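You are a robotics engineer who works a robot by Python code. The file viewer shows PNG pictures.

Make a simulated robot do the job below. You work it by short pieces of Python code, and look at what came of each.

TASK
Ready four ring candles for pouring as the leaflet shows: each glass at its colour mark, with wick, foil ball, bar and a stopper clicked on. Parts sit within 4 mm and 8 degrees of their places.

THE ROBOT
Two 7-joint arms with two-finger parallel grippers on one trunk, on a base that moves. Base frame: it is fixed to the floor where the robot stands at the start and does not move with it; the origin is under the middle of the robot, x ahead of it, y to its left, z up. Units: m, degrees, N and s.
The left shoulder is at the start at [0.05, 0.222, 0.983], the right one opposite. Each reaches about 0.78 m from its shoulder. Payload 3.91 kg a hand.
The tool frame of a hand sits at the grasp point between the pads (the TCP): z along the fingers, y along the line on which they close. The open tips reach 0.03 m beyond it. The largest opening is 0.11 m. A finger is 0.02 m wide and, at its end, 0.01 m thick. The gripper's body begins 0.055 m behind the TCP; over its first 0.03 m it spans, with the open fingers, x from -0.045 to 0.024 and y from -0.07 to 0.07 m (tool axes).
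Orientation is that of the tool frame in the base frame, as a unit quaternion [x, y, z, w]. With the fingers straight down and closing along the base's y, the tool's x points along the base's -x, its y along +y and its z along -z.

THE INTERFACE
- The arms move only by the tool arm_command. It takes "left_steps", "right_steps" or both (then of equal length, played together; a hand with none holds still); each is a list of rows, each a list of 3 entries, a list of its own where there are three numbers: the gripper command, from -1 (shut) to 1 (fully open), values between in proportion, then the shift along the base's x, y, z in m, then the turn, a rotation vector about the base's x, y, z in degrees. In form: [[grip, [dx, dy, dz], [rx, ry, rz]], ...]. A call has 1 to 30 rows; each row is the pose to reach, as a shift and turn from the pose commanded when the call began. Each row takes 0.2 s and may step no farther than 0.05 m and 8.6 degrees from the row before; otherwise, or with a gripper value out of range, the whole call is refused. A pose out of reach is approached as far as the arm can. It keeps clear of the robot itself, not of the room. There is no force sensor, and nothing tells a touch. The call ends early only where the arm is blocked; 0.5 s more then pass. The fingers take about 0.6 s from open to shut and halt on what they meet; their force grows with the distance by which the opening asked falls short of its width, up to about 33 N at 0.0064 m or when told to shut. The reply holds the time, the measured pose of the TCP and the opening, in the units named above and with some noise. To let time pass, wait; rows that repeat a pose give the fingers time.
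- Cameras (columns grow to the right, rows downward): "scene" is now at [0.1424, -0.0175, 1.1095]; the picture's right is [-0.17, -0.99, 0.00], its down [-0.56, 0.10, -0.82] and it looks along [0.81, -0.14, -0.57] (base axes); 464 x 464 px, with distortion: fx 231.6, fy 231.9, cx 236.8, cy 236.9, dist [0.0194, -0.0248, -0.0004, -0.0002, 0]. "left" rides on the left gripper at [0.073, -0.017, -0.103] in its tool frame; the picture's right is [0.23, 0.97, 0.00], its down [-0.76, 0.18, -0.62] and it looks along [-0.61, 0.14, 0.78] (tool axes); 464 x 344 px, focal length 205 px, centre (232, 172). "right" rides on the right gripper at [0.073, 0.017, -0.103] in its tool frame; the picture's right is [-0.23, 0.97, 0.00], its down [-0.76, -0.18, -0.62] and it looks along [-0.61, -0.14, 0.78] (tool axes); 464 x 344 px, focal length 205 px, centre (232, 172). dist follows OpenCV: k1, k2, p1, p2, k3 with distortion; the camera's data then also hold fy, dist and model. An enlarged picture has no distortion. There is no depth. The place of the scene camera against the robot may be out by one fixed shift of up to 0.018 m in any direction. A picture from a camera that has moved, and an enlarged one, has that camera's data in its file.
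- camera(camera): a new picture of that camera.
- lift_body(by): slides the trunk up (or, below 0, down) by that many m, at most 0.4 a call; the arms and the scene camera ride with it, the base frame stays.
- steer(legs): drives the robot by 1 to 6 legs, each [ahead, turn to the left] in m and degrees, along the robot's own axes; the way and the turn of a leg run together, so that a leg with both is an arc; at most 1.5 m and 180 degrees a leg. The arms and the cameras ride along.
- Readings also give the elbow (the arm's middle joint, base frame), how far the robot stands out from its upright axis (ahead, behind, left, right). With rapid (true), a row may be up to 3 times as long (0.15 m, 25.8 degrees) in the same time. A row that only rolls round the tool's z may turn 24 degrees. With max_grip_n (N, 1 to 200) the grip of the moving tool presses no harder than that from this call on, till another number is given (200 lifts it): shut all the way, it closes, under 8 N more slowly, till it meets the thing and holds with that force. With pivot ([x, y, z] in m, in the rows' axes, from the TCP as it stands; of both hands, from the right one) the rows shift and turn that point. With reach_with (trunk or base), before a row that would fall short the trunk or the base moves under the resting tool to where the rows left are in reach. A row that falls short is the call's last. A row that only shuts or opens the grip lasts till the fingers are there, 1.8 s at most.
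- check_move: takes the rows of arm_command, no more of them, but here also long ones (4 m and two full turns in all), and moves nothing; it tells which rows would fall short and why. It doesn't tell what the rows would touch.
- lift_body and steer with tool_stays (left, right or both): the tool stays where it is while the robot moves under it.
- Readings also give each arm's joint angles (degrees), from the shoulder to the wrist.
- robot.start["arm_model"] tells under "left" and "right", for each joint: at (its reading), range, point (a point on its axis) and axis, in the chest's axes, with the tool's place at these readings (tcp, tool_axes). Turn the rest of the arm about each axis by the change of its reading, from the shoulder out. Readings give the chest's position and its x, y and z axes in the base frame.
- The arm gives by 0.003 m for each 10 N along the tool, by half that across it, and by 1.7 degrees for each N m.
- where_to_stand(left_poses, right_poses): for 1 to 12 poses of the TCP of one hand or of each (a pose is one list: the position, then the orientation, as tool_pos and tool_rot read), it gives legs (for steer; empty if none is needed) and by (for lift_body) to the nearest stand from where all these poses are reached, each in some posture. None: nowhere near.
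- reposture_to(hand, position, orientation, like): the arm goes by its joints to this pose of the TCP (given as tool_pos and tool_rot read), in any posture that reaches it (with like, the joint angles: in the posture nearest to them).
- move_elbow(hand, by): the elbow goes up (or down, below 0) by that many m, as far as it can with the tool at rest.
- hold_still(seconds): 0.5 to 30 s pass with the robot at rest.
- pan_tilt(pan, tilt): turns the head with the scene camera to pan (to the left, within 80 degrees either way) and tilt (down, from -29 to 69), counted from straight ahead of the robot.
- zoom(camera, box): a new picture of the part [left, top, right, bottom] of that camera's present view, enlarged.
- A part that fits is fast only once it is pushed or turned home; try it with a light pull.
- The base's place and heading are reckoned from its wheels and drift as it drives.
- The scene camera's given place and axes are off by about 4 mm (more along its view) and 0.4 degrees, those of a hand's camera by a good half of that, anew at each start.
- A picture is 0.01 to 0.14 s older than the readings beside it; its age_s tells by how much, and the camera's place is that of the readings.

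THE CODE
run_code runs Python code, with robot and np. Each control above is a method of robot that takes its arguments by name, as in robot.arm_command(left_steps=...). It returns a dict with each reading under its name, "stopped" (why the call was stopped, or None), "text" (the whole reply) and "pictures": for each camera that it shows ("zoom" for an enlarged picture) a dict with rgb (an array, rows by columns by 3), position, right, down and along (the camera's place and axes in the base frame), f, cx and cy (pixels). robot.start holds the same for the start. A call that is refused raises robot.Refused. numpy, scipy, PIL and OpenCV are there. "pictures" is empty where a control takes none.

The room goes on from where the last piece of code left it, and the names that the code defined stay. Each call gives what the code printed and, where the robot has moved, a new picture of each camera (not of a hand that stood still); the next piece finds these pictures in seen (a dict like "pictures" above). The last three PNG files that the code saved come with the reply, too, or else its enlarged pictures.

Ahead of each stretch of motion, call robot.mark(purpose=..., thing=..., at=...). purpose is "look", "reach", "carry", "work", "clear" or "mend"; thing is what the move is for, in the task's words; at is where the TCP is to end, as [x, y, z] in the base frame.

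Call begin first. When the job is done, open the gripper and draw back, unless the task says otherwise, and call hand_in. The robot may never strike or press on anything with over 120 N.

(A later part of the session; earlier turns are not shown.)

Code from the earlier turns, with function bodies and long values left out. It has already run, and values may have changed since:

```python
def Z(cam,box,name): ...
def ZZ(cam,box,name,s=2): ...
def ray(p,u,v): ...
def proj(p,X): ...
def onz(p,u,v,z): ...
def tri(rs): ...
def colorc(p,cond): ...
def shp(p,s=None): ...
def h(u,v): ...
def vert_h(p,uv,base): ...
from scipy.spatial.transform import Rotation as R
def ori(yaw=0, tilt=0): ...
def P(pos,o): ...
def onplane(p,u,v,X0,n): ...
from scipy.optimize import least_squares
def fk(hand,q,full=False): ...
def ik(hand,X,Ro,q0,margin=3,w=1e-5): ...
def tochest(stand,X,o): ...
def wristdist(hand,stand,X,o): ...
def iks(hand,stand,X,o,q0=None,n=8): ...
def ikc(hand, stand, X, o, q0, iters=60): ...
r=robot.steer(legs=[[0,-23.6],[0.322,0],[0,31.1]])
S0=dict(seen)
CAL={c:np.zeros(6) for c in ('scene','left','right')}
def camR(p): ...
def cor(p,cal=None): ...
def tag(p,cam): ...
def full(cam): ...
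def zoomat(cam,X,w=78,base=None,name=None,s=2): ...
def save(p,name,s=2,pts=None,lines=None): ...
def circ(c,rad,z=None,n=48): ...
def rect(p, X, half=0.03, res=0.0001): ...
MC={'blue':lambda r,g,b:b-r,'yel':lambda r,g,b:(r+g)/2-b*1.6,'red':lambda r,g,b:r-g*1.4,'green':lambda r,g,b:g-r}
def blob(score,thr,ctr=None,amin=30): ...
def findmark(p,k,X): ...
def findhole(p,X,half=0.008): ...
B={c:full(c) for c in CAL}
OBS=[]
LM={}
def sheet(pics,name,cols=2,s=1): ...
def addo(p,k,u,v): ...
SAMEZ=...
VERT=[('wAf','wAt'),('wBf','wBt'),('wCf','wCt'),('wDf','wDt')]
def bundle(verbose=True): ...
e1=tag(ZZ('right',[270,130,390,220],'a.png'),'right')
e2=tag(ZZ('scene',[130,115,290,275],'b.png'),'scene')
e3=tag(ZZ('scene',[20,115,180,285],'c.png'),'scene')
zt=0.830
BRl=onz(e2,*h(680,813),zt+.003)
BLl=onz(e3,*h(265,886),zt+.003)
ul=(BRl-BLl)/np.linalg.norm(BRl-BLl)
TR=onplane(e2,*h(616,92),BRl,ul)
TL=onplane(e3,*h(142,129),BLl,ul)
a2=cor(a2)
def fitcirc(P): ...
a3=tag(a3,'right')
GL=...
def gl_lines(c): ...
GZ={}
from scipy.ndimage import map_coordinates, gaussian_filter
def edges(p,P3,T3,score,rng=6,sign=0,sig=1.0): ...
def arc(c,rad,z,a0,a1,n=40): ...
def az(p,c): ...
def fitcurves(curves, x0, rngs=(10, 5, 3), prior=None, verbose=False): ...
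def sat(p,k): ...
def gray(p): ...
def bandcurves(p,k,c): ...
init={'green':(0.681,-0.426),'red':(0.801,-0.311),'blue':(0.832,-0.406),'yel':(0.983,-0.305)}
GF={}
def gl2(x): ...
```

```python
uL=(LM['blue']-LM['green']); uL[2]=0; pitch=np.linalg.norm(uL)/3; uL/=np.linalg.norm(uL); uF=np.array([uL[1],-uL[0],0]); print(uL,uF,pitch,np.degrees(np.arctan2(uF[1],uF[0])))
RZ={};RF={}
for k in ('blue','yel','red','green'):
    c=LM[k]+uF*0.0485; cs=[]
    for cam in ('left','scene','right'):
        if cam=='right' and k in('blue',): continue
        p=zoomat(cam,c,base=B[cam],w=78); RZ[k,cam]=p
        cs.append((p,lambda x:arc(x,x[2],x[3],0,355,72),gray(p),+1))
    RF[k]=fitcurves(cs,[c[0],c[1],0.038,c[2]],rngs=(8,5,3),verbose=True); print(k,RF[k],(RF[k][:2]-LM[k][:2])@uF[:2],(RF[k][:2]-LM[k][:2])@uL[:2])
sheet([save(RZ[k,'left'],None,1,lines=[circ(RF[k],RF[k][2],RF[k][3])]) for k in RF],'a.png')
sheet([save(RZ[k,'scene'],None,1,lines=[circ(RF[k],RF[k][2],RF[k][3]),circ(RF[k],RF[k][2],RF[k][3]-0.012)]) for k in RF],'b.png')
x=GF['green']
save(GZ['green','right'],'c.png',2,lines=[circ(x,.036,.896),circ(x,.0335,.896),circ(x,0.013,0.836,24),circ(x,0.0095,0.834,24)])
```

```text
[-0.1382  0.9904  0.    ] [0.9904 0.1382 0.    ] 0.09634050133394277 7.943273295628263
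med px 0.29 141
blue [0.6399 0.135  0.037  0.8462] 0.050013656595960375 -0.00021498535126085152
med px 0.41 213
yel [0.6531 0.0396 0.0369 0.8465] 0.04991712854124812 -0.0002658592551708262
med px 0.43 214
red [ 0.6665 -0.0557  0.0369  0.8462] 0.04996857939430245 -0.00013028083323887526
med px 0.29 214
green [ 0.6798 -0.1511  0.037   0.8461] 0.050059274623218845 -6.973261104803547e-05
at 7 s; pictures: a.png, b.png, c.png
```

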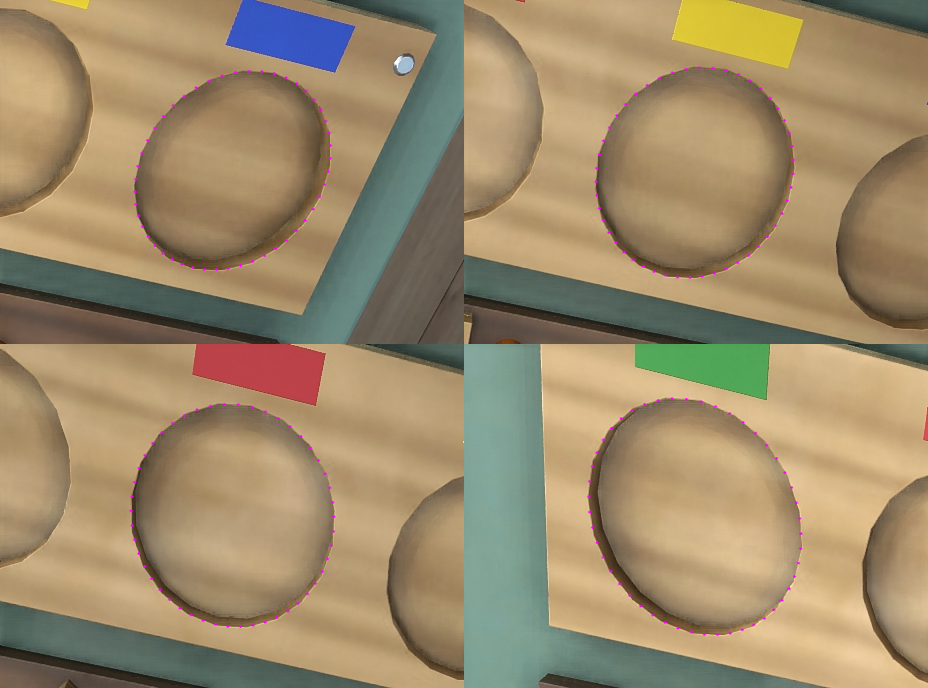

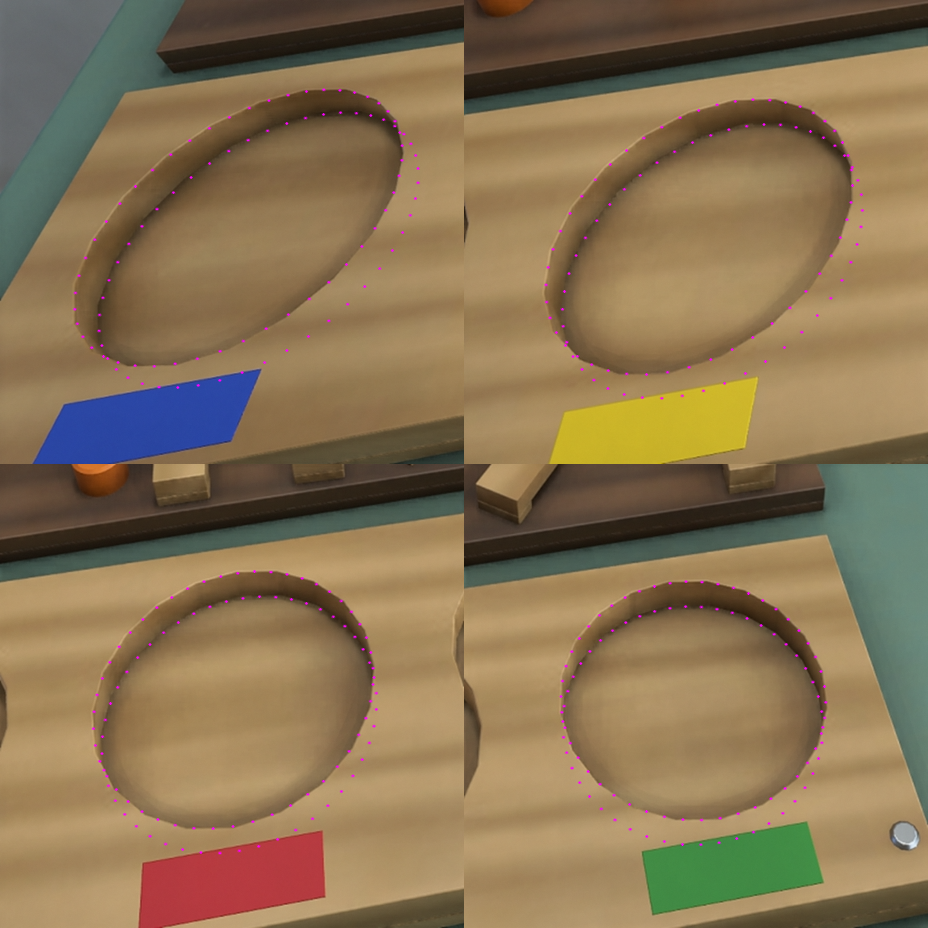

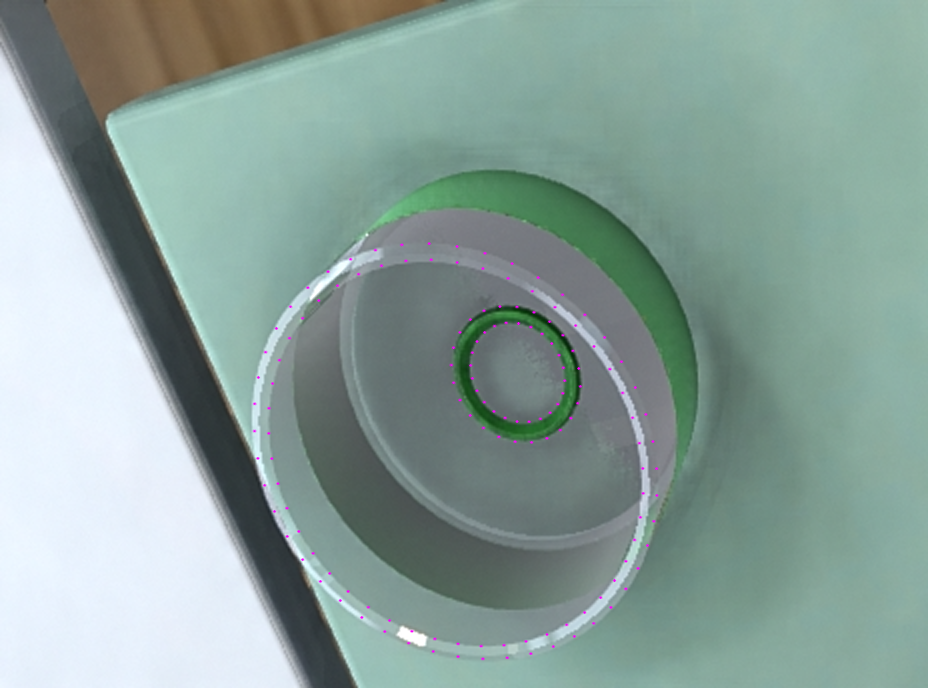

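```python
ST=r  # last reading
def stand_now(rd=None):
    rd=rd or ST; c=rd['chest position']; ax=np.array(rd['chest axes']); return (c[0],c[1],np.degrees(np.arctan2(ax[0,1],ax[0,0])),c[2])
stand=stand_now(); print(stand)
def toworld(stand,x): return R.from_euler('z',stand[2],degrees=True).apply(x)+[stand[0],stand[1],stand[3]]
qR=np.array(ST['right_joint angles'])
for yaw in (10,30):
    q,e=ikc('right',stand,(0.68,-0.4326,1.05),ori(yaw,0),[106,51,-100,102,100,-91,51]); print(e,q.round(0))
for s in np.linspace(0,1,9):
    x,rr,pts=fk('right',qR+(q-qR)*s,True); print(round(s,2),toworld(stand,x),rr[:,2].round(2),toworld(stand,pts[3]))
for nm,X,o in [('green',(0.68,-0.4326,0.885),ori(30,0)),('r4',(0.68,-0.151,0.9),ori(53,0)),('r3',(0.666,-0.056,0.9),ori(53,0)),('r2',(0.653,0.04,0.9),ori(53,20)),('r1',(0.64,0.135,0.9),ori(53,0)),('r1bar',(0.64,0.135,0.97),ori(8,0)),('yel',(0.979,-0.305,0.895),ori(5,20)),('wC',(1.05,-0.37,0.925),ori(0,40)),('wD',(1.05,-0.197,0.915),ori(46,75)*R.from_euler('z',180,degrees=True))]:
    qq,e=ikc('right',stand,X,o,q); print(nm,round(e,4),qq.round(0),toworld(stand,fk('right',qq,True)[2][3]))
```

```text
(0.3026, -0.1282, np.float64(7.163392142794901), 1.0725)
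2.3452112487404796e-05 [ 126.   76.  -96.  113.  110. -113.   38.]
2.345405096617158e-05 [ 126.   76.  -96.  113.  110. -113.   18.]
0.0 [ 0.6501 -0.3326  1.1944] [ 0.  0. -1.] [ 0.452  -0.5243  1.2977]
0.12 [ 0.6662 -0.3117  1.2403] [ 0.3   0.57 -0.77] [ 0.3974 -0.5637  1.2718]
0.25 [ 0.6921 -0.3429  1.329 ] [ 0.59  0.79 -0.18] [ 0.3611 -0.5963  1.2281]
0.38 [ 0.7223 -0.4416  1.3902] [0.76 0.53 0.36] [ 0.3482 -0.6201  1.1768]
0.5 [ 0.7659 -0.5479  1.3649] [0.88 0.07 0.47] [ 0.3585 -0.6345  1.1292]
0.62 [ 0.8152 -0.5819  1.2651] [ 0.98 -0.17  0.12] [ 0.3873 -0.6398  1.0955]
0.75 [ 0.829  -0.5299  1.1507] [ 0.91 -0.08 -0.4 ] [ 0.4258 -0.637   1.0826]
0.88 [ 0.7764 -0.4569  1.0708] [ 0.55  0.08 -0.83] [ 0.4633 -0.6281  1.0928]
1.0 [ 0.68   -0.4326  1.05  ] [ 0.  0. -1.] [ 0.4895 -0.6152  1.1233]
green 0.0 [ 79.  84. -78. 123.  90. -92.  17.] [ 0.4675 -0.6276  1.0667]
r4 0.0 [ 102.   29. -100.  113.   98.  -82.   37.] [ 0.6581 -0.4365  1.1252]
r3 0.0 [101.  11. -98. 101. 100. -82.  42.] [ 0.6732 -0.3421  1.1269]
r2 0.0 [ 95.   2. -94. 101.  78. -74.  56.] [ 0.6729 -0.2935  1.0996]
r1 0.0162 [ 93. -23. -90.  61.  93. -87.  39.] [ 0.6267 -0.1755  1.0871]
r1bar 0.0177 [105. -23. -90.  59. 105. -89.  82.] [ 0.6176 -0.1767  1.1434]
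yel 0.0 [ 86.  31. -81.  56.  74. -76.  28.] [ 0.6596 -0.4452  1.057 ]
wC 0.0 [ 79.  32. -64.  49.  55. -62.  23.] [ 0.6541 -0.4529  1.0326]
wD 0.0 [ 63.  23. -46.  47. 103. -32. 124.] [ 0.6461 -0.4118  0.9571]
at 7 s; pictures: none, as the robot has not moved
```

```python
from scipy.spatial.transform import Slerp
CMD={hd:[np.array(ST[hd+'_tool_pos']),R.from_quat(ST[hd+'_tool_rot']),0.11] for hd in ('left','right')}
def gcmd(w): return float(np.clip(w/0.11*2-1,-1,1))
def path(hand,wps,v=0.04,wdeg=7.5,rad=0.03,vend=None,v0=None):
    """wps: (pos, rot or None, width or None). Smooth path, rounded corners, eased ends."""
    P_=[CMD[hand][0]];O=[CMD[hand][1]];G=[CMD[hand][2]]
    for w in wps:
        P_.append(np.array(w[0],float));O.append(w[1] if len(w)>1 and w[1] is not None else O[-1]);G.append(w[2] if len(w)>2 and w[2] is not None else G[-1])
    seg=[max(np.linalg.norm(P_[i+1]-P_[i]),np.degrees((O[i+1]*O[i].inv()).magnitude())*v/wdeg,1e-6) for i in range(len(P_)-1)]
    s=np.r_[0,np.cumsum(seg)]; P_=np.array(P_); sl=Slerp(s,R.concatenate(O)); L=s[-1]
    def lin(t): return np.array([np.interp(t,s,P_[:,j]) for j in range(3)])
    def pos(t):
        for i in range(1,len(s)-1):
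            rr=min(rad,seg[i-1]/2,seg[i]/2)
            if abs(t-s[i])<rr:
                a=(t-s[i]+rr)/(2*rr); return (1-a)**2*lin(s[i]-rr)+2*a*(1-a)*P_[i]+a*a*lin(s[i]+rr)
        return lin(t)
    vend=vend or v*0.3; v0=v0 or v*0.4
    ts=np.linspace(0,L,400); vv=np.minimum(v,np.minimum(np.sqrt(v0**2+v*0.8*ts),np.sqrt(vend**2+v*0.6*(L-ts))))
    T=np.r_[0,np.cumsum(np.diff(ts)/vv[1:])]; n=max(1,int(np.ceil(T[-1])))
    tt=np.interp(np.arange(1,n+1)/n*T[-1],T,ts); tt[-1]=L
    return [(pos(t),sl([min(t,L)])[0],float(np.interp(t,s,G))) for t in tt]
def rows(hand,pl_):
    p0_,o0,_=CMD[hand]
    return [[gcmd(g),[float(a) for a in (p-p0_)],[float(a) for a in np.degrees((o*o0.inv()).as_rotvec())]] for p,o,g in pl_]
def chk(**kw): print(robot.check_move(**{k+'_steps':rows(k,v) for k,v in kw.items()})['text'])
def state(hd):
    p=np.array(ST[hd+'_tool_pos']);o=R.from_quat(ST[hd+'_tool_rot'])
    print(hd,'t',ST['t'],p,'err mm',((p-CMD[hd][0])*1000).round(1),'deg',np.degrees((o*CMD[hd][1].inv()).as_rotvec()).round(2),'grip',ST[hd+'_grip_width'],'q',np.round(ST[hd+'_joint angles']).astype(int).tolist(),'chest',ST['chest position'])
def run(max_grip_n=None,**kw):
    global ST
    n=max(len(v) for v in kw.values())
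    kw={k:v+[v[-1]]*(n-len(v)) for k,v in kw.items()}
    for i in range(0,n,30):
        a={k+'_steps':rows(k,v[i:i+30]) for k,v in kw.items()}
        if max_grip_n: a['max_grip_n']=max_grip_n
        ST=robot.arm_command(**a)
        for k,v in kw.items(): CMD[k]=list(v[min(i+29,n-1)])
        if ST['stopped']:
            print('STOPPED',ST['stopped'],ST['text']); raise RuntimeError('stopped')
    for k in kw: state(k)
    return ST
def grip(hand,w,n=1): return [(CMD[hand][0],CMD[hand][1],w)]*n
pl_=path('left',[((0.66,0.34,1.10),ori(-25,0))])
chk(left=pl_)
robot.mark(purpose='reach',thing='foil ball (left hand waits beside it, out of the way)',at=[0.66,0.34,1.10])
run(left=pl_)
robot.mark(purpose='reach',thing='green glass',at=[0.68,-0.4326,1.01])
o=ori(25,0)
q,e=ikc('right',stand,(0.68,-0.4326,1.01),o,[106,51,-100,102,100,-91,51]); print(q)
ST=robot.reposture_to(hand='right',position=[0.68,-0.4326,1.01],orientation=[float(a) for a in o.as_quat()],like=[float(a) for a in q])
CMD['right']=[np.array([0.68,-0.4326,1.01]),o,0.11]
print(ST['text']); state('right')
```

```text
every row is in reach
left t 9.6 [0.6599 0.3406 1.0998] err mm [-0.1  0.6 -0.2] deg [0.02 0.11 0.18] grip 0.1099 q [137, 64, -112, 82, 107, -113, -14] chest [0.3042, -0.1286, 1.0716]
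[ 115.9402   79.348   -92.1243  117.4742  105.5422 -108.3148   22.7051]
t: 15.1
left_tool_pos: [0.6599, 0.3406, 1.0996]
left_tool_rot: [0.215, 0.977, 0.0, -0.001]
left_grip_width: 0.1099
left_joint angles: [138.7, 64.2, -115.5, 83.0, 107.9, -111.5, -14.6]
left_elbow: [0.3936, 0.3697, 1.1804]
right_tool_pos: [0.6796, -0.4321, 1.0108]
right_tool_rot: [-0.216, 0.976, -0.001, 0.0]
right_grip_width: 0.11
right_joint angles: [105.6, 79.5, -81.0, 118.0, 104.5, -110.0, 23.4]
right_elbow: [0.4889, -0.6224, 1.0978]
trunk travel left (down, up): [-0.314, 0.168]
robot x, y, heading: [0.304, -0.1293, 7.3]
stands out: [0.462, 0.293, 0.545, 0.574]
chest position: [0.3046, -0.1287, 1.075]
chest axes: [[0.9921, 0.1252, 0.0], [-0.1252, 0.9921, 0.0], [0.0, 0.0, 1.0]]
head pan, tilt: [-9.7, 34.9]
right t 15.1 [ 0.6796 -0.4321  1.0108] err mm [-0.4  0.5  0.8] deg [-0.11 -0.02 -0.04] grip 0.11 q [106, 80, -81, 118, 104, -110, 23] chest [0.3046, -0.1287, 1.075]
at 15 s; pictures: scene, right, left
```

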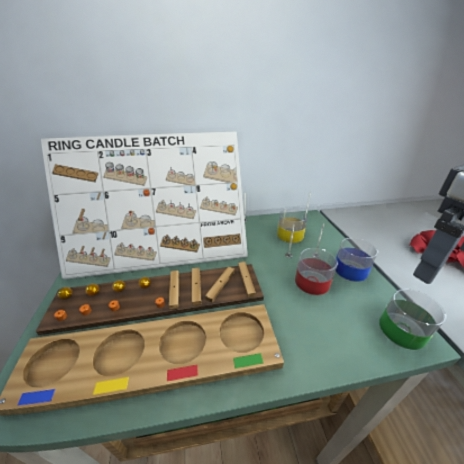

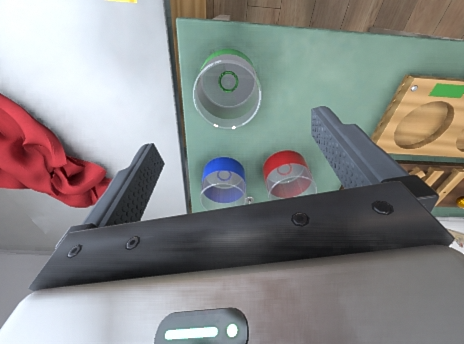

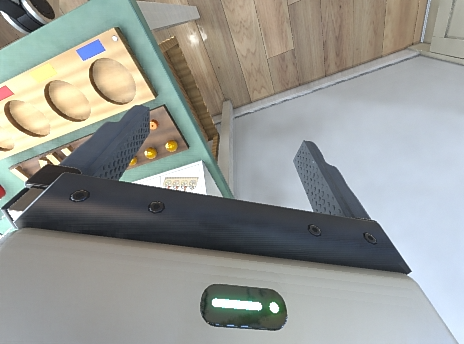

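```python
def seeband(p,k,x):
    a=az(p,x); sc=sat(p,k); rr,z0,z1=x[2:5]
    cs=[(p,lambda y:arc(y,rr,z0,a-70,a+70),sc,-1),(p,lambda y:arc(y,rr,z1,a-70,a+70),sc,+1)]
    y=fitcurves(cs,x[:2],rngs=(12,6,3)); return np.array([y[0],y[1],(z0+z1)/2])
for k in GF:
    LM['g'+k]=np.array([GF[k][0],GF[k][1],GF[k][3:5].mean()])
    for cam in ('right','scene'):
        p=GZ[k,cam]; OBS.append((p,'g'+k,proj(cor(p),seeband(p,k,GF[k]))))
SAMEZ.append(['g'+k for k in GF])
def sight(cam,keys,base=None,w=78):
    base=base or full(cam); out=[]
    for k in keys:
        z=zoomat(cam,LM[k],base=base,w=w)
        if z is None: print(k,'out of view'); continue
        if k in MC: Xf,sz=findmark(z,k,LM[k]); good=Xf is not None and 620<sz<730
        elif k[0]=='g':
            kk=k[1:]; Xf=seeband(z,kk,np.r_[LM[k][:2],0.0362,LM[k][2]-.018,LM[k][2]+.018]); sz=0; good=True
        else: Xf,sz=findhole(z,LM[k]); good=Xf is not None and 3.1<sz<4.7
        print(cam,k,None if Xf is None else (1000*(Xf-LM[k]))[:2].round(1),round(sz,1),good)
        if good: OBS.append((z,k,proj(cor(z),Xf)))
        out.append(z)
    return out
o1=sight('right',['ggreen','gred','gblue'],w=110)+sight('right',['green'])
o2=sight('left',['blue','yel','st0'])
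sheet(o1,'a.png');sheet(o2,'b.png')
bundle()
```

```text
right ggreen [ 1.4 -3.5] 0 True
right gred [-0.5 -4.6] 0 True
right gblue [-0.6 -3.5] 0 True
right green [ 1.4 -8.1] 623.3 True
left blue [-1.8  9.8] 665.0 True
left yel [-2.  10.4] 678.2 True
left st0 [ 3.4 -1.5] 4.0 True
scene [4.4 5.3 7.9] [ 0.58 -0.19 -0.34] sd [1.8 1.9 1.8] [0.11 0.12 0.09]
left [3.1 1.9 1.4] [ 0.13 -0.1  -0.28] sd [1.6 1.7 2.1] [0.16 0.12 0.11]
right [-0.9  1.1  2.8] [-0.53 -0.   -0.25] sd [1.4 1.6 2.1] [0.11 0.11 0.09]
bar0 [ 0.7841 -0.0202  0.8466] [1.1 1.2 2. ]
bar1 [ 0.7912 -0.0634  0.8466] [1.1 1.2 2. ]
bar2 [ 0.7945 -0.1136  0.8466] [1.2 1.2 2. ]
bar3 [ 0.8077 -0.1673  0.8466] [1.1 1.2 2. ]
blue [0.5932 0.1322 0.8383] [1.2 1.5 2. ]
gblue [ 0.8427 -0.4124  0.8438] [1.1 1.2 2.1]
ggreen [ 0.686  -0.4363  0.8437] [1.3 1.3 2.1]
gred [ 0.8072 -0.312   0.8437] [1.1 1.2 2.1]
green [ 0.6348 -0.158   0.8384] [1.2 1.4 2. ]
gyel [ 0.9904 -0.3056  0.8437] [1.3 1.1 2.1]
red [ 0.6209 -0.061   0.8385] [1.2 1.4 2. ]
st0 [0.7256 0.1698 0.8486] [1.1 1.4 2.1]
st1 [0.7365 0.1321 0.8483] [1.1 1.4 2.1]
st2 [0.7446 0.0833 0.8482] [1.1 1.3 2.1]
st3 [ 0.7486 -0.0003  0.8482] [1.1 1.2 2.1]
wAf [ 0.902  -0.2819  0.8253] [1.3 1.1 2.1]
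wAt [ 0.902  -0.2819  0.9179] [1.3 1.1 2.1]
wBf [ 0.8994 -0.3498  0.8253] [1.3 1.1 2.1]
wBt [ 0.8994 -0.3498  0.9179] [1.3 1.1 2.1]
wCf [ 1.0738 -0.372   0.8253] [1.5 1.2 2.1]
wCt [ 1.0738 -0.372   0.918 ] [1.5 1.2 2.1]
wDf [ 1.078  -0.1822  0.8253] [1.6 1.  2.1]
wDt [ 1.078  -0.1821  0.9179] [1.6 1.  2.1]
yel [0.6071 0.0354 0.8384] [1.2 1.4 2. ]
rms mm 0.665664940674353 [('left', 'blue', [0.6, 0.3]), ('right', 'green', [-0.7, 0.4]), ('scene', 'st0', [0.8, -0.3]), ('left', 'st0', [1.3, -6.7])]
at 15 s; pictures: a.png, b.png
```

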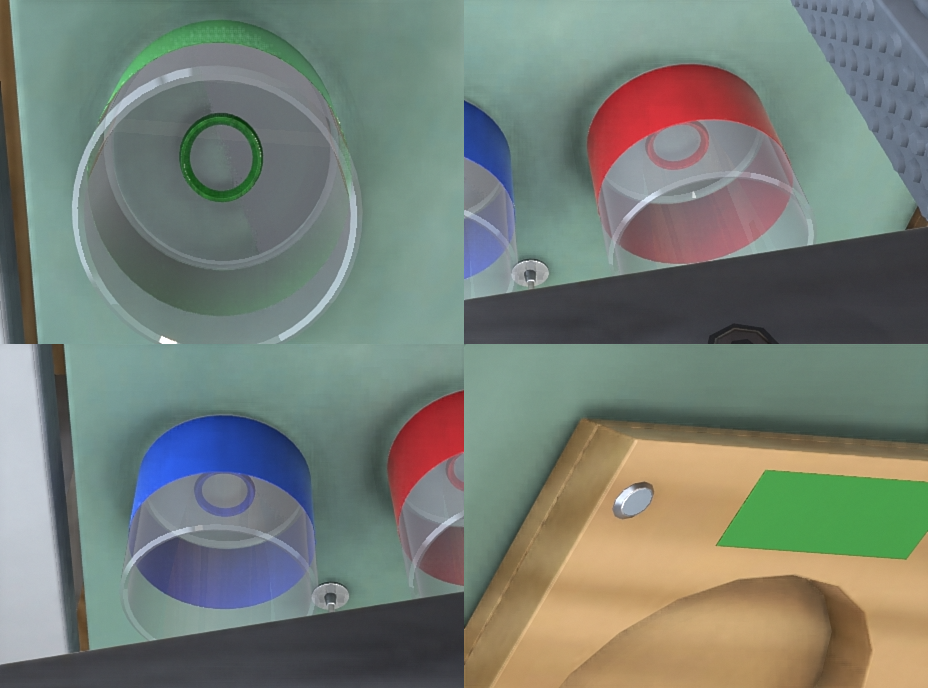

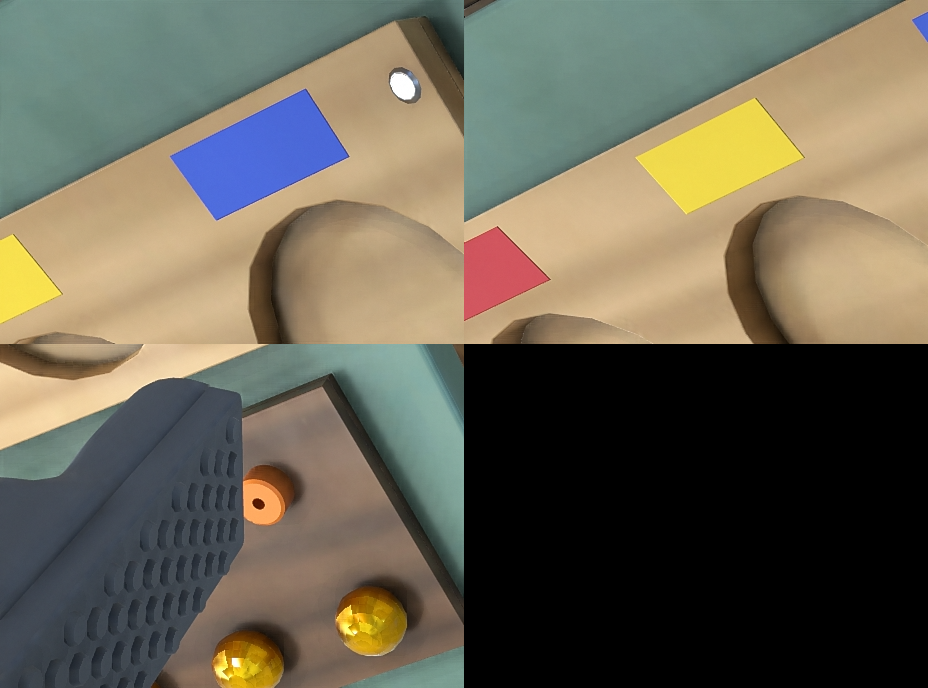

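```python
OBS.pop()
def mount(hd,rd,p):
    o=R.from_quat(rd[hd+'_tool_rot']); return o.inv().apply(np.array(p['position'])-rd[hd+'_tool_pos']),(o.inv().as_matrix()@camR(p))
for hd in ('left','right'):
    for rd,p in ((robot.start,robot.start['pictures'][hd]),(r,S0[hd]),(ST,seen[hd])):
        t_,m_=mount(hd,rd,p); print(hd,t_,np.degrees(R.from_matrix(m_).as_rotvec()).round(2))
o2=sight('left',['st0'])
o3=sight('scene',['blue','yel','red','green','bar0','bar3','st0','st3','ggreen','gblue'])
def bundle(verbose=True,show=None):
    keys=sorted({k for _,k,_ in OBS}); cams=list(CAL)
    def pid(p): return (p['cam'],)+tuple(p['p0'].round(4))+tuple(p['R0'][:,2].round(4))
    pids=sorted({pid(p) for p,_,_ in OBS}); pi={k:i for i,k in enumerate(pids)}
    nk=len(keys); ki={k:i for i,k in enumerate(keys)}
    P0=np.array([p['p0'] for p,_,_ in OBS]);R0=np.array([p['R0'] for p,_,_ in OBS])
    xy=np.array([[(uv[0]-p['cx'])/p['f'],(uv[1]-p['cy'])/p['f']] for p,_,uv in OBS])
    ci=np.array([cams.index(p['cam']) for p,_,_ in OBS]);li=np.array([ki[k] for _,k,_ in OBS]);pj=np.array([pi[pid(p)] for p,_,_ in OBS])
    def res(x,raw=False):
        cal=x[:18].reshape(3,6);L=x[18:18+3*nk].reshape(-1,3);N=x[18+3*nk:].reshape(-1,6)
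        c=cal[ci]+N[pj]; d=np.einsum('nji,nj->ni',R0,L[li]-P0)-c[:,:3]; d=R.from_rotvec(-c[:,3:]).apply(d)
        e=d[:,:2]-xy*d[:,2:]
        if raw: return e*1000
        rr=[(e/(0.00012+0.0002*np.linalg.norm(d,axis=1))[:,None]).ravel(),cal[0]/np.r_[.01,.01,.01,.007,.007,.007],(cal[1:]/np.r_[.002,.002,.003,.004,.004,.004]).ravel(),(N/np.r_[.0003,.0003,.0003,.001,.001,.001]).ravel()]
        for g in SAMEZ:
            zs=np.array([L[ki[k]][2] for k in g if k in ki]); rr.append((zs-zs.mean())/0.00015)
        for a,b in VERT: rr.append((L[ki[a]]-L[ki[b]])[:2]/0.0003)
        return np.concatenate(rr)
    x0=np.concatenate([CAL[c] for c in cams]+[LM[k] for k in keys]+[np.zeros(6*len(pids))])
    s=least_squares(res,x0,x_scale=0.001,loss='soft_l1',f_scale=2.5,max_nfev=40)
    for i,c in enumerate(cams): CAL[c]=s.x[6*i:6*i+6].copy()
    for i,k in enumerate(keys): LM[k]=s.x[18+3*i:21+3*i].copy()
    sd=np.sqrt(np.diag(np.linalg.inv(s.jac.T@s.jac)))
    for i,c in enumerate(cams): print(c,(CAL[c][:3]*1000).round(1),np.degrees(CAL[c][3:]).round(2),'sd',(sd[6*i:6*i+3]*1000).round(1),np.degrees(sd[6*i+3:6*i+6]).round(2))
    for i,k in enumerate(keys):
        if show is None or k in show: print(k,LM[k],(sd[18+3*i:21+3*i]*1000).round(1))
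    N=s.x[18+3*nk:].reshape(-1,6); print('pose noise max',np.abs(N[:,:3]).max()*1000,np.degrees(np.abs(N[:,3:]).max()))
    rr=res(s.x,True); print('cost',s.cost,'n',len(OBS),'rms mm',np.sqrt(np.mean(np.square(rr))),[(p['cam'],k,e.round(1).tolist()) for (p,k,_),e in zip(OBS,rr) if np.abs(e).max()>0.5])
bundle()
```

```text
left [ 0.0723 -0.0165 -0.1014] [-32.45 -25.72  73.64]
left [ 0.072  -0.0164 -0.1031] [-32.36 -25.77  73.74]
left [ 0.0727 -0.016  -0.1025] [-32.29 -25.82  73.81]
right [ 0.0728  0.0181 -0.1042] [-27.46 -34.5   98.8 ]
right [ 0.0732  0.0182 -0.1014] [-27.44 -34.68  98.79]
right [ 0.072   0.0168 -0.1006] [-27.47 -34.31  98.66]
left st0 [0.1 6.9] 3.2 True
scene blue [0.1 0.1] 702.3 True
scene yel [0.2 0.2] 709.5 True
scene red [ 0.3 -0.2] 705.5 True
scene green [ 0.4 -0.1] 700.6 True
scene bar0 [-0. -0.] 4.3 True
scene bar3 [ 0.1 -0.1] 4.3 True
scene st0 [-0.5  0.5] 3.7 True
scene st3 [-0.8 -0.1] 3.7 True
scene ggreen [-0.9  0.9] 0 True
scene gblue [-0.7  0.2] 0 True
scene [2.8 5.3 6.3] [ 0.4  -0.18 -0.28] sd [1.5 1.6 1.8] [0.08 0.11 0.08]
left [ 2.7  0.9 -1.5] [-0.07  0.16 -0.01] sd [1.4 1.5 2. ] [0.14 0.09 0.1 ]
right [-0.3  0.1  2.4] [-0.37  0.02 -0.04] sd [1.3 1.4 1.9] [0.12 0.1  0.1 ]
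bar0 [ 0.7841 -0.0178  0.8443] [1.2 1.1 2. ]
bar1 [ 0.7911 -0.0613  0.8444] [1.2 1.1 2. ]
bar2 [ 0.7943 -0.1119  0.8444] [1.2 1.1 2. ]
bar3 [ 0.8073 -0.1658  0.8444] [1.2 1.1 2. ]
blue [0.5917 0.135  0.838 ] [1.4 1.3 1.9]
gblue [ 0.8412 -0.4116  0.8419] [1.3 1.3 2. ]
ggreen [ 0.6841 -0.4353  0.8419] [1.4 1.3 2. ]
gred [ 0.806  -0.3109  0.842 ] [1.3 1.2 2. ]
green [ 0.6333 -0.1563  0.8381] [1.3 1.2 1.9]
gyel [ 0.9894 -0.3048  0.8419] [1.3 1.1 2. ]
red [ 0.6195 -0.0591  0.8381] [1.3 1.2 1.9]
st0 [0.7267 0.176  0.8443] [1.2 1.2 2. ]
st1 [0.7377 0.137  0.8443] [1.2 1.2 2. ]
st2 [0.7454 0.0876 0.8443] [1.2 1.1 2. ]
st3 [0.7491 0.0029 0.8443] [1.2 1.1 2. ]
wAf [ 0.9016 -0.281   0.8227] [1.2 1.1 2.1]
wAt [ 0.9017 -0.2811  0.9158] [1.2 1.1 2. ]
wBf [ 0.8989 -0.3491  0.8227] [1.3 1.2 2.1]
wBt [ 0.8989 -0.3493  0.9158] [1.3 1.2 2. ]
wCf [ 1.0733 -0.3715  0.8226] [1.5 1.3 2.1]
wCt [ 1.0734 -0.3713  0.9158] [1.5 1.3 2. ]
wDf [ 1.0781 -0.1811  0.8227] [1.4 1.1 2.1]
wDt [ 1.0781 -0.1808  0.9158] [1.4 1.1 2. ]
yel [0.6055 0.0379 0.8381] [1.3 1.3 1.9]
pose noise max 0.23760563995682646 0.07788886646490396
cost 18.522778520279008 n 71 rms mm 0.09390972095847118 [('scene', 'wCf', [-0.2, -0.6])]
at 15 s; pictures: 148_zoom.png, 149_zoom.png, 150_zoom.png
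```

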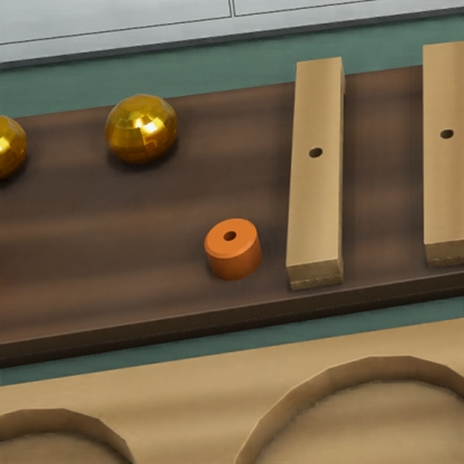

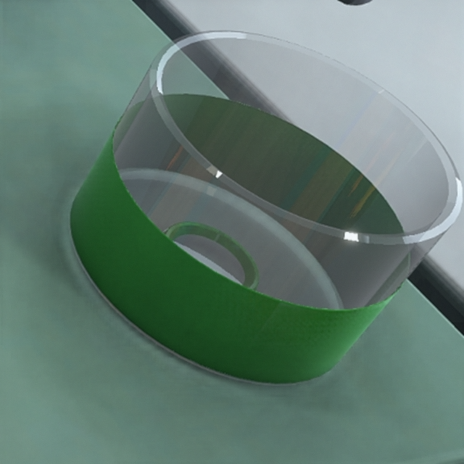

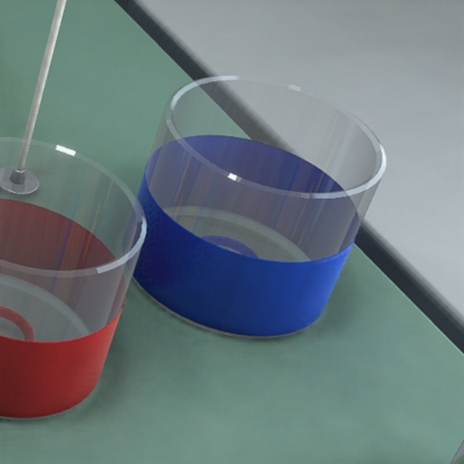

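```python
for i in range(4):
    rd=robot.hold_still(seconds=0.5)
    pc=robot.camera(camera='right')['pictures']['right']; psn=robot.camera(camera='scene')['pictures']['scene']
    print(rd['right_tool_pos'],rd['right_tool_rot'],rd['chest position'],pc['position'],pc['along'],psn['position'])
print(seen['right']['position'],seen['right']['along'],seen['scene']['position'])
```

```text
[0.6797, -0.432, 1.0107] [-0.216, 0.976, 0.0, 0.001] [0.3047, -0.1287, 1.0751] [ 0.6072 -0.447   1.1112] [ 0.6095  0.1295 -0.7822] [ 0.4473 -0.1281  1.2013]
[0.6797, -0.4321, 1.0107] [-0.216, 0.976, 0.0, 0.001] [0.3047, -0.1287, 1.0751] [ 0.6072 -0.4471  1.1111] [ 0.6094  0.1294 -0.7823] [ 0.4473 -0.1281  1.2013]
[0.6797, -0.4321, 1.0107] [-0.216, 0.976, 0.0, 0.001] [0.3047, -0.1287, 1.0751] [ 0.6072 -0.4471  1.1112] [ 0.6095  0.1294 -0.7822] [ 0.4473 -0.1281  1.2013]
[0.6797, -0.4321, 1.0107] [-0.216, 0.976, 0.0, 0.001] [0.3047, -0.1287, 1.0751] [ 0.6072 -0.4471  1.1112] [ 0.6095  0.1294 -0.7822] [ 0.4473 -0.1281  1.2013]
[ 0.6072 -0.447   1.1114] [ 0.6083  0.1292 -0.7832] [ 0.4472 -0.1281  1.2013]
at 17 s; pictures: scene
```

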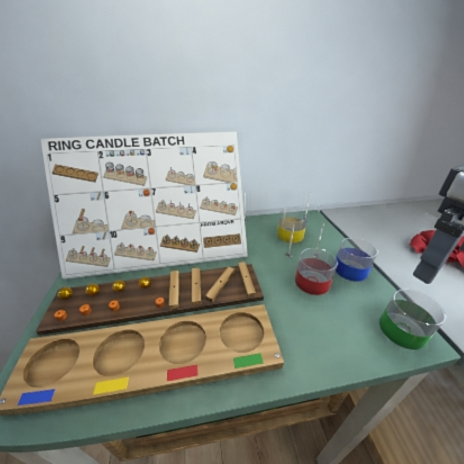

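```python
zt=0.822
g=LM['ggreen']
robot.mark(purpose='reach',thing='green glass',at=[g[0],g[1],zt+0.057])
run(right=path('right',[((g[0],g[1],0.95),None,0.098),((g[0],g[1],zt+0.057),None,0.094)]))
GR=0.0367; GH=0.0183
def fitglass(pics,k,c,rngs=(10,5,3),fixz=False):
    cs=[]
    for p in pics:
        a=az(p,c); sc=sat(p,k)
        cs+=[(p,lambda y,a=a:arc(y,GR,y[2]-GH,a-60,a+60),sc,-1),(p,lambda y,a=a:arc(y,GR,y[2]+GH,a-60,a+60),sc,+1)]
    return fitcurves(cs,c,rngs=rngs,verbose=True,prior=[1,1,1e-5] if fixz else None)
def gl3(c): return [circ(c,GR,c[2]-GH),circ(c,GR,c[2]+GH),circ(c,GR-.0003,c[2]+0.0467)]
pr_=full('right'); psz=zoomat('scene',g+[0,0,.02],w=110)
print(fitglass([pr_],'green',g,rngs=(5,3,2)),fitglass([psz],'green',g),fitglass([psz,pr_],'green',g,rngs=(5,3,2)))
save(pr_,'a.png',2,lines=gl3(g)); save(psz,'b.png',2,lines=gl3(g))
print(mount('right',ST,robot.camera(camera='right')['pictures']['right'])[0])
```

```text
right t 18.7 [ 0.6848 -0.435   0.8792] err mm [0.7 0.3 0.2] deg [-0.02  0.11  0.07] grip 0.0941 q [89, 84, -90, 122, 89, -89, 21] chest [0.3047, -0.1287, 1.0751]
med px 0.72 52
med px 1.29 57
med px 0.97 82
[ 0.6885 -0.437   0.822 ] [ 0.7072 -0.4609  0.804 ] [ 0.6861 -0.4358  0.84  ]
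[ 0.0729  0.0181 -0.1033]
at 19 s; pictures: scene, right, a.png, b.png
```

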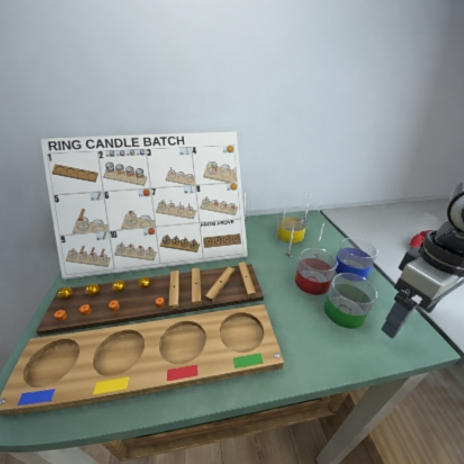

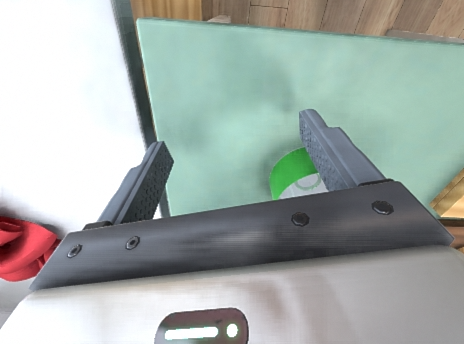

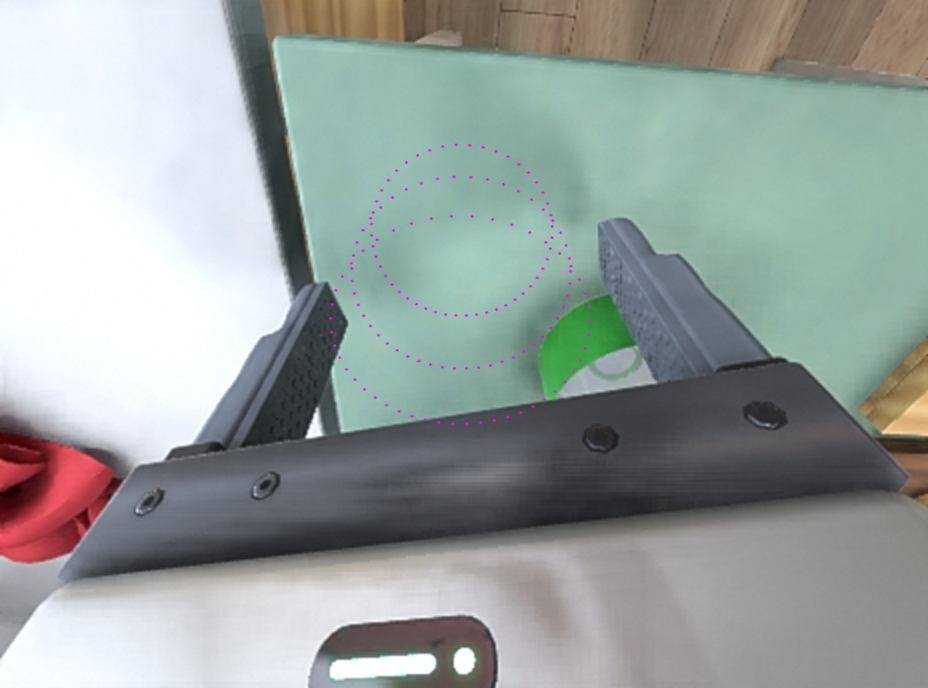

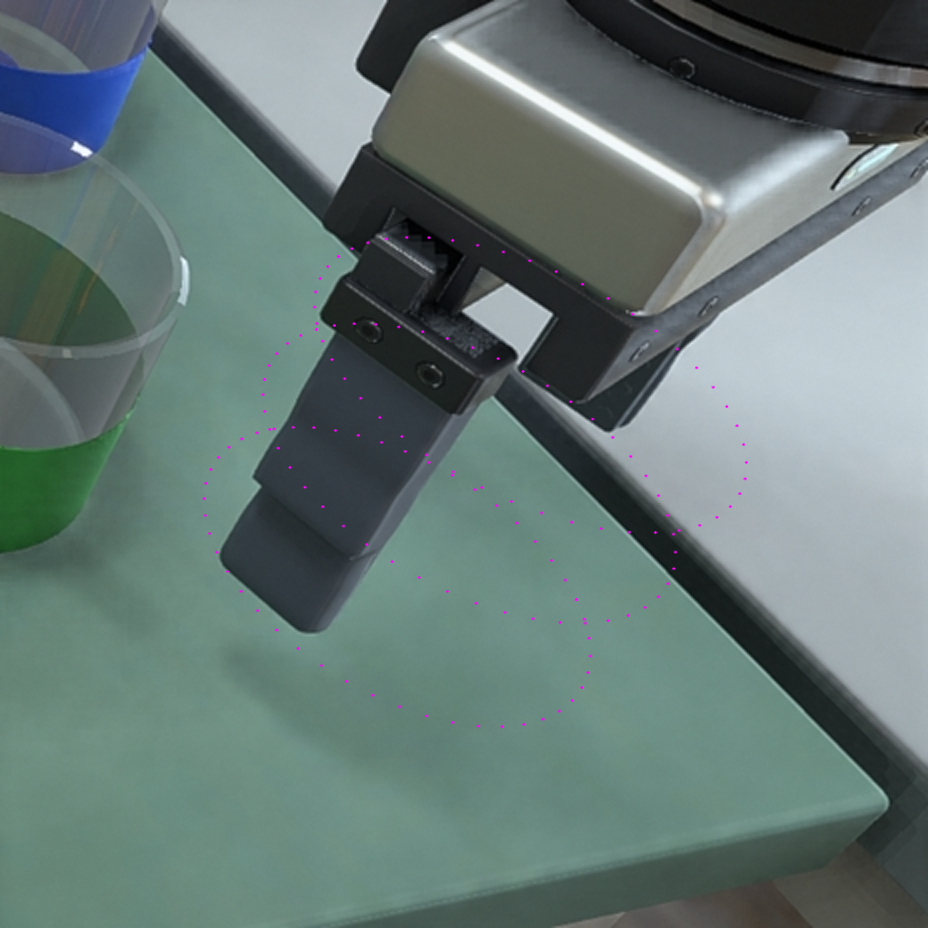

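```python
Bs=full('scene')
c0=onz(cor(Bs),345,308,0.842); print(c0)
c0=np.array([0.728,-0.352,0.842])
pz=zoomat('scene',c0+[0,0,.02],w=100,base=Bs)
pz2=zoomat('right',c0,w=100)
save(pz,'a.png',2,lines=gl3(c0));save(pz2,'b.png',2,lines=gl3(c0))
pz3=zoomat('scene',LM['wBf'],w=160,base=Bs)
save(pz3,'c.png',2,lines=gl3(LM['gred'])+gl3(LM['gblue'])+gl3(LM['gyel']),pts=[LM[k] for k in LM if k[0]=='w'])
```

```text
[ 0.7211 -0.3426  0.842 ]
at 19 s; pictures: a.png, b.png, c.png
```

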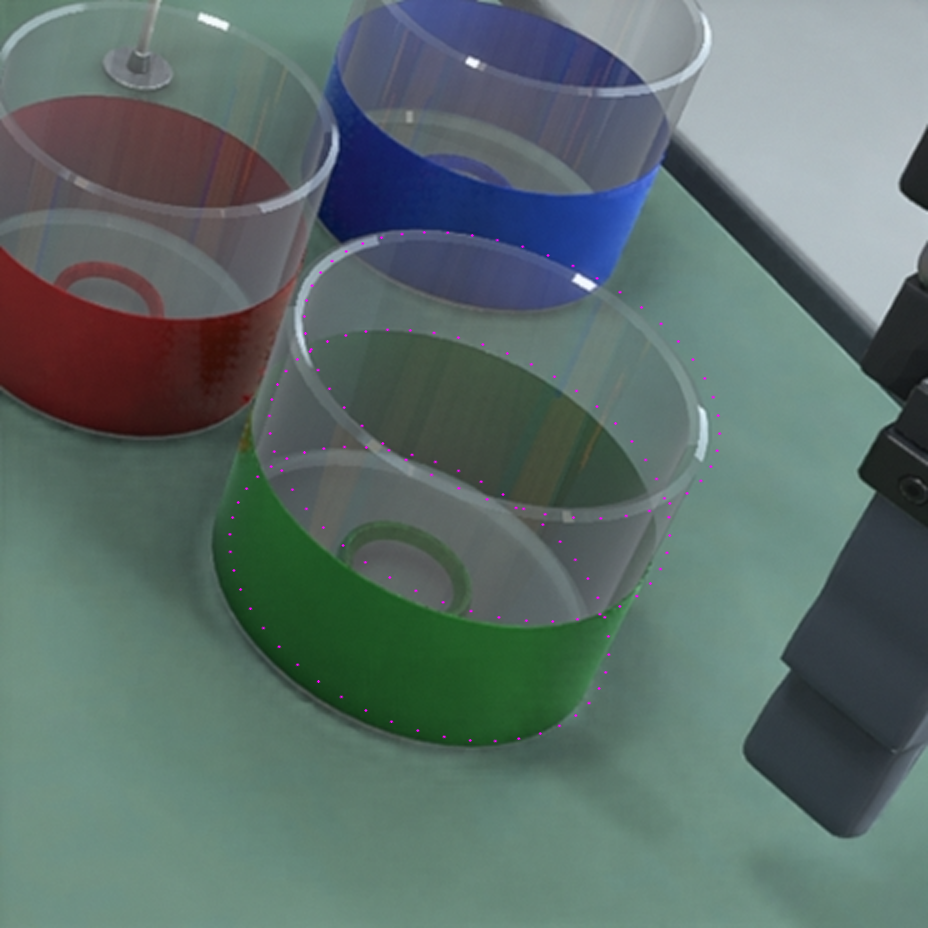

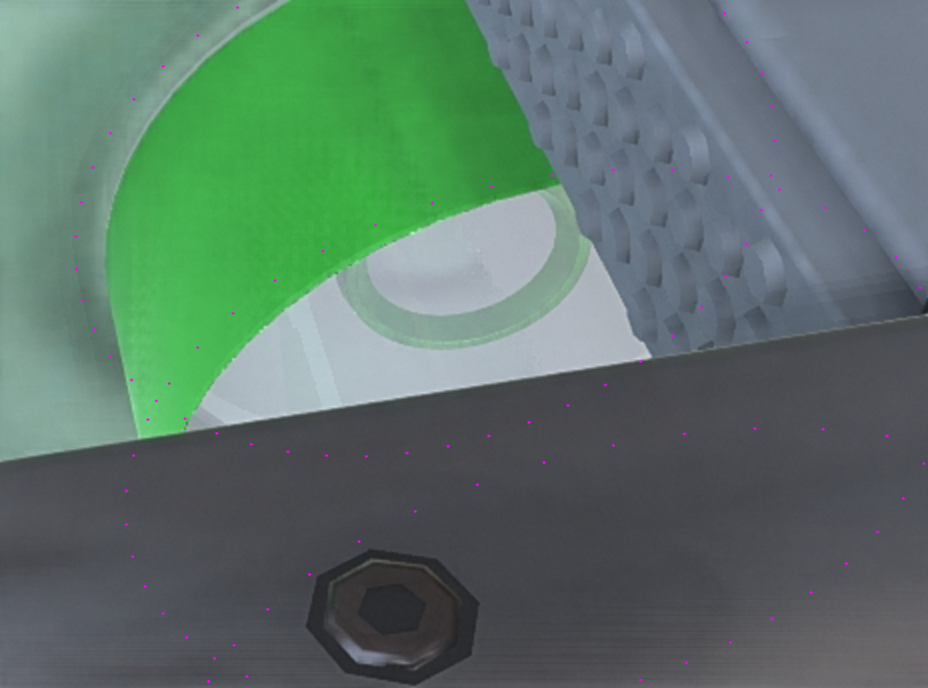

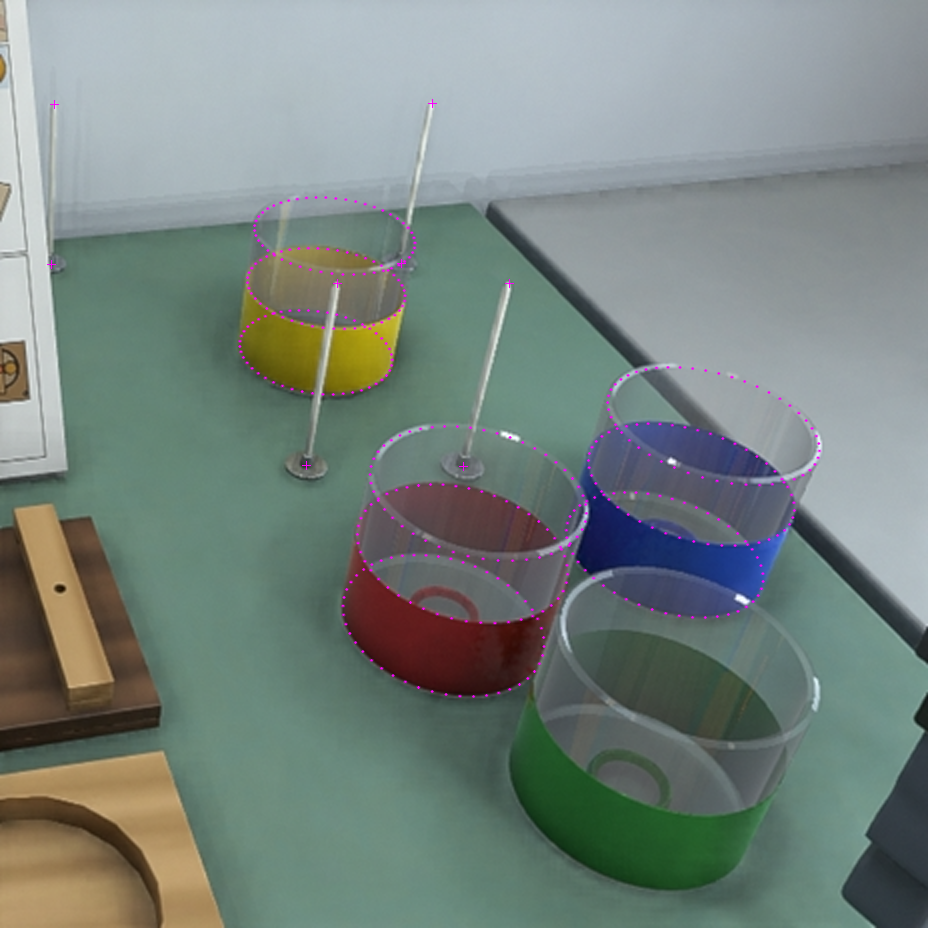

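```python
g=fitglass([pz],'green',np.array([0.728,-0.349,LM['gred'][2]]),rngs=(14,6,3),fixz=True); print(g)
LM['ggreen2']=g.copy(); OBS.append((pz,'ggreen2',proj(cor(pz),g)))
SAMEZ[-1].append('ggreen2')
robot.mark(purpose='mend',thing='green glass',at=[g[0],g[1],0.935])
c=CMD['right'][0]
run(right=path('right',[((c[0],c[1],0.955),None,0.11),((g[0],g[1],0.955),None,0.11),((g[0],g[1],0.935),None,0.11)],v=0.03,rad=0.02))
pr_=zoomat('right',g+[0,0,.02],w=200); psz=zoomat('scene',g+[0,0,.04],w=130)
gr_=fitglass([pr_],'green',g,fixz=True); gs_=fitglass([psz],'green',g,fixz=True); print(gr_-g,gs_-g)
save(pr_,'a.png',2,lines=gl3(g)); save(psz,'b.png',2,lines=gl3(g))
print(mount('right',ST,robot.camera(camera='right')['pictures']['right'])[0])
```

```text
med px 0.25 83
[ 0.727  -0.3482  0.842 ]
right t 20.7 [ 0.7275 -0.3474  0.9352] err mm [0.5 0.8 0.2] deg [-0.02  0.11  0.07] grip 0.1091 q [95, 64, -85, 115, 96, -97, 33] chest [0.3034, -0.1279, 1.0737]
med px 0.22 79
med px 0.26 83
[-0.0006 -0.001   0.    ] [ 0.0001  0.     -0.    ]
[ 0.0734  0.0177 -0.1012]
at 21 s; pictures: scene, right, a.png, b.png
```

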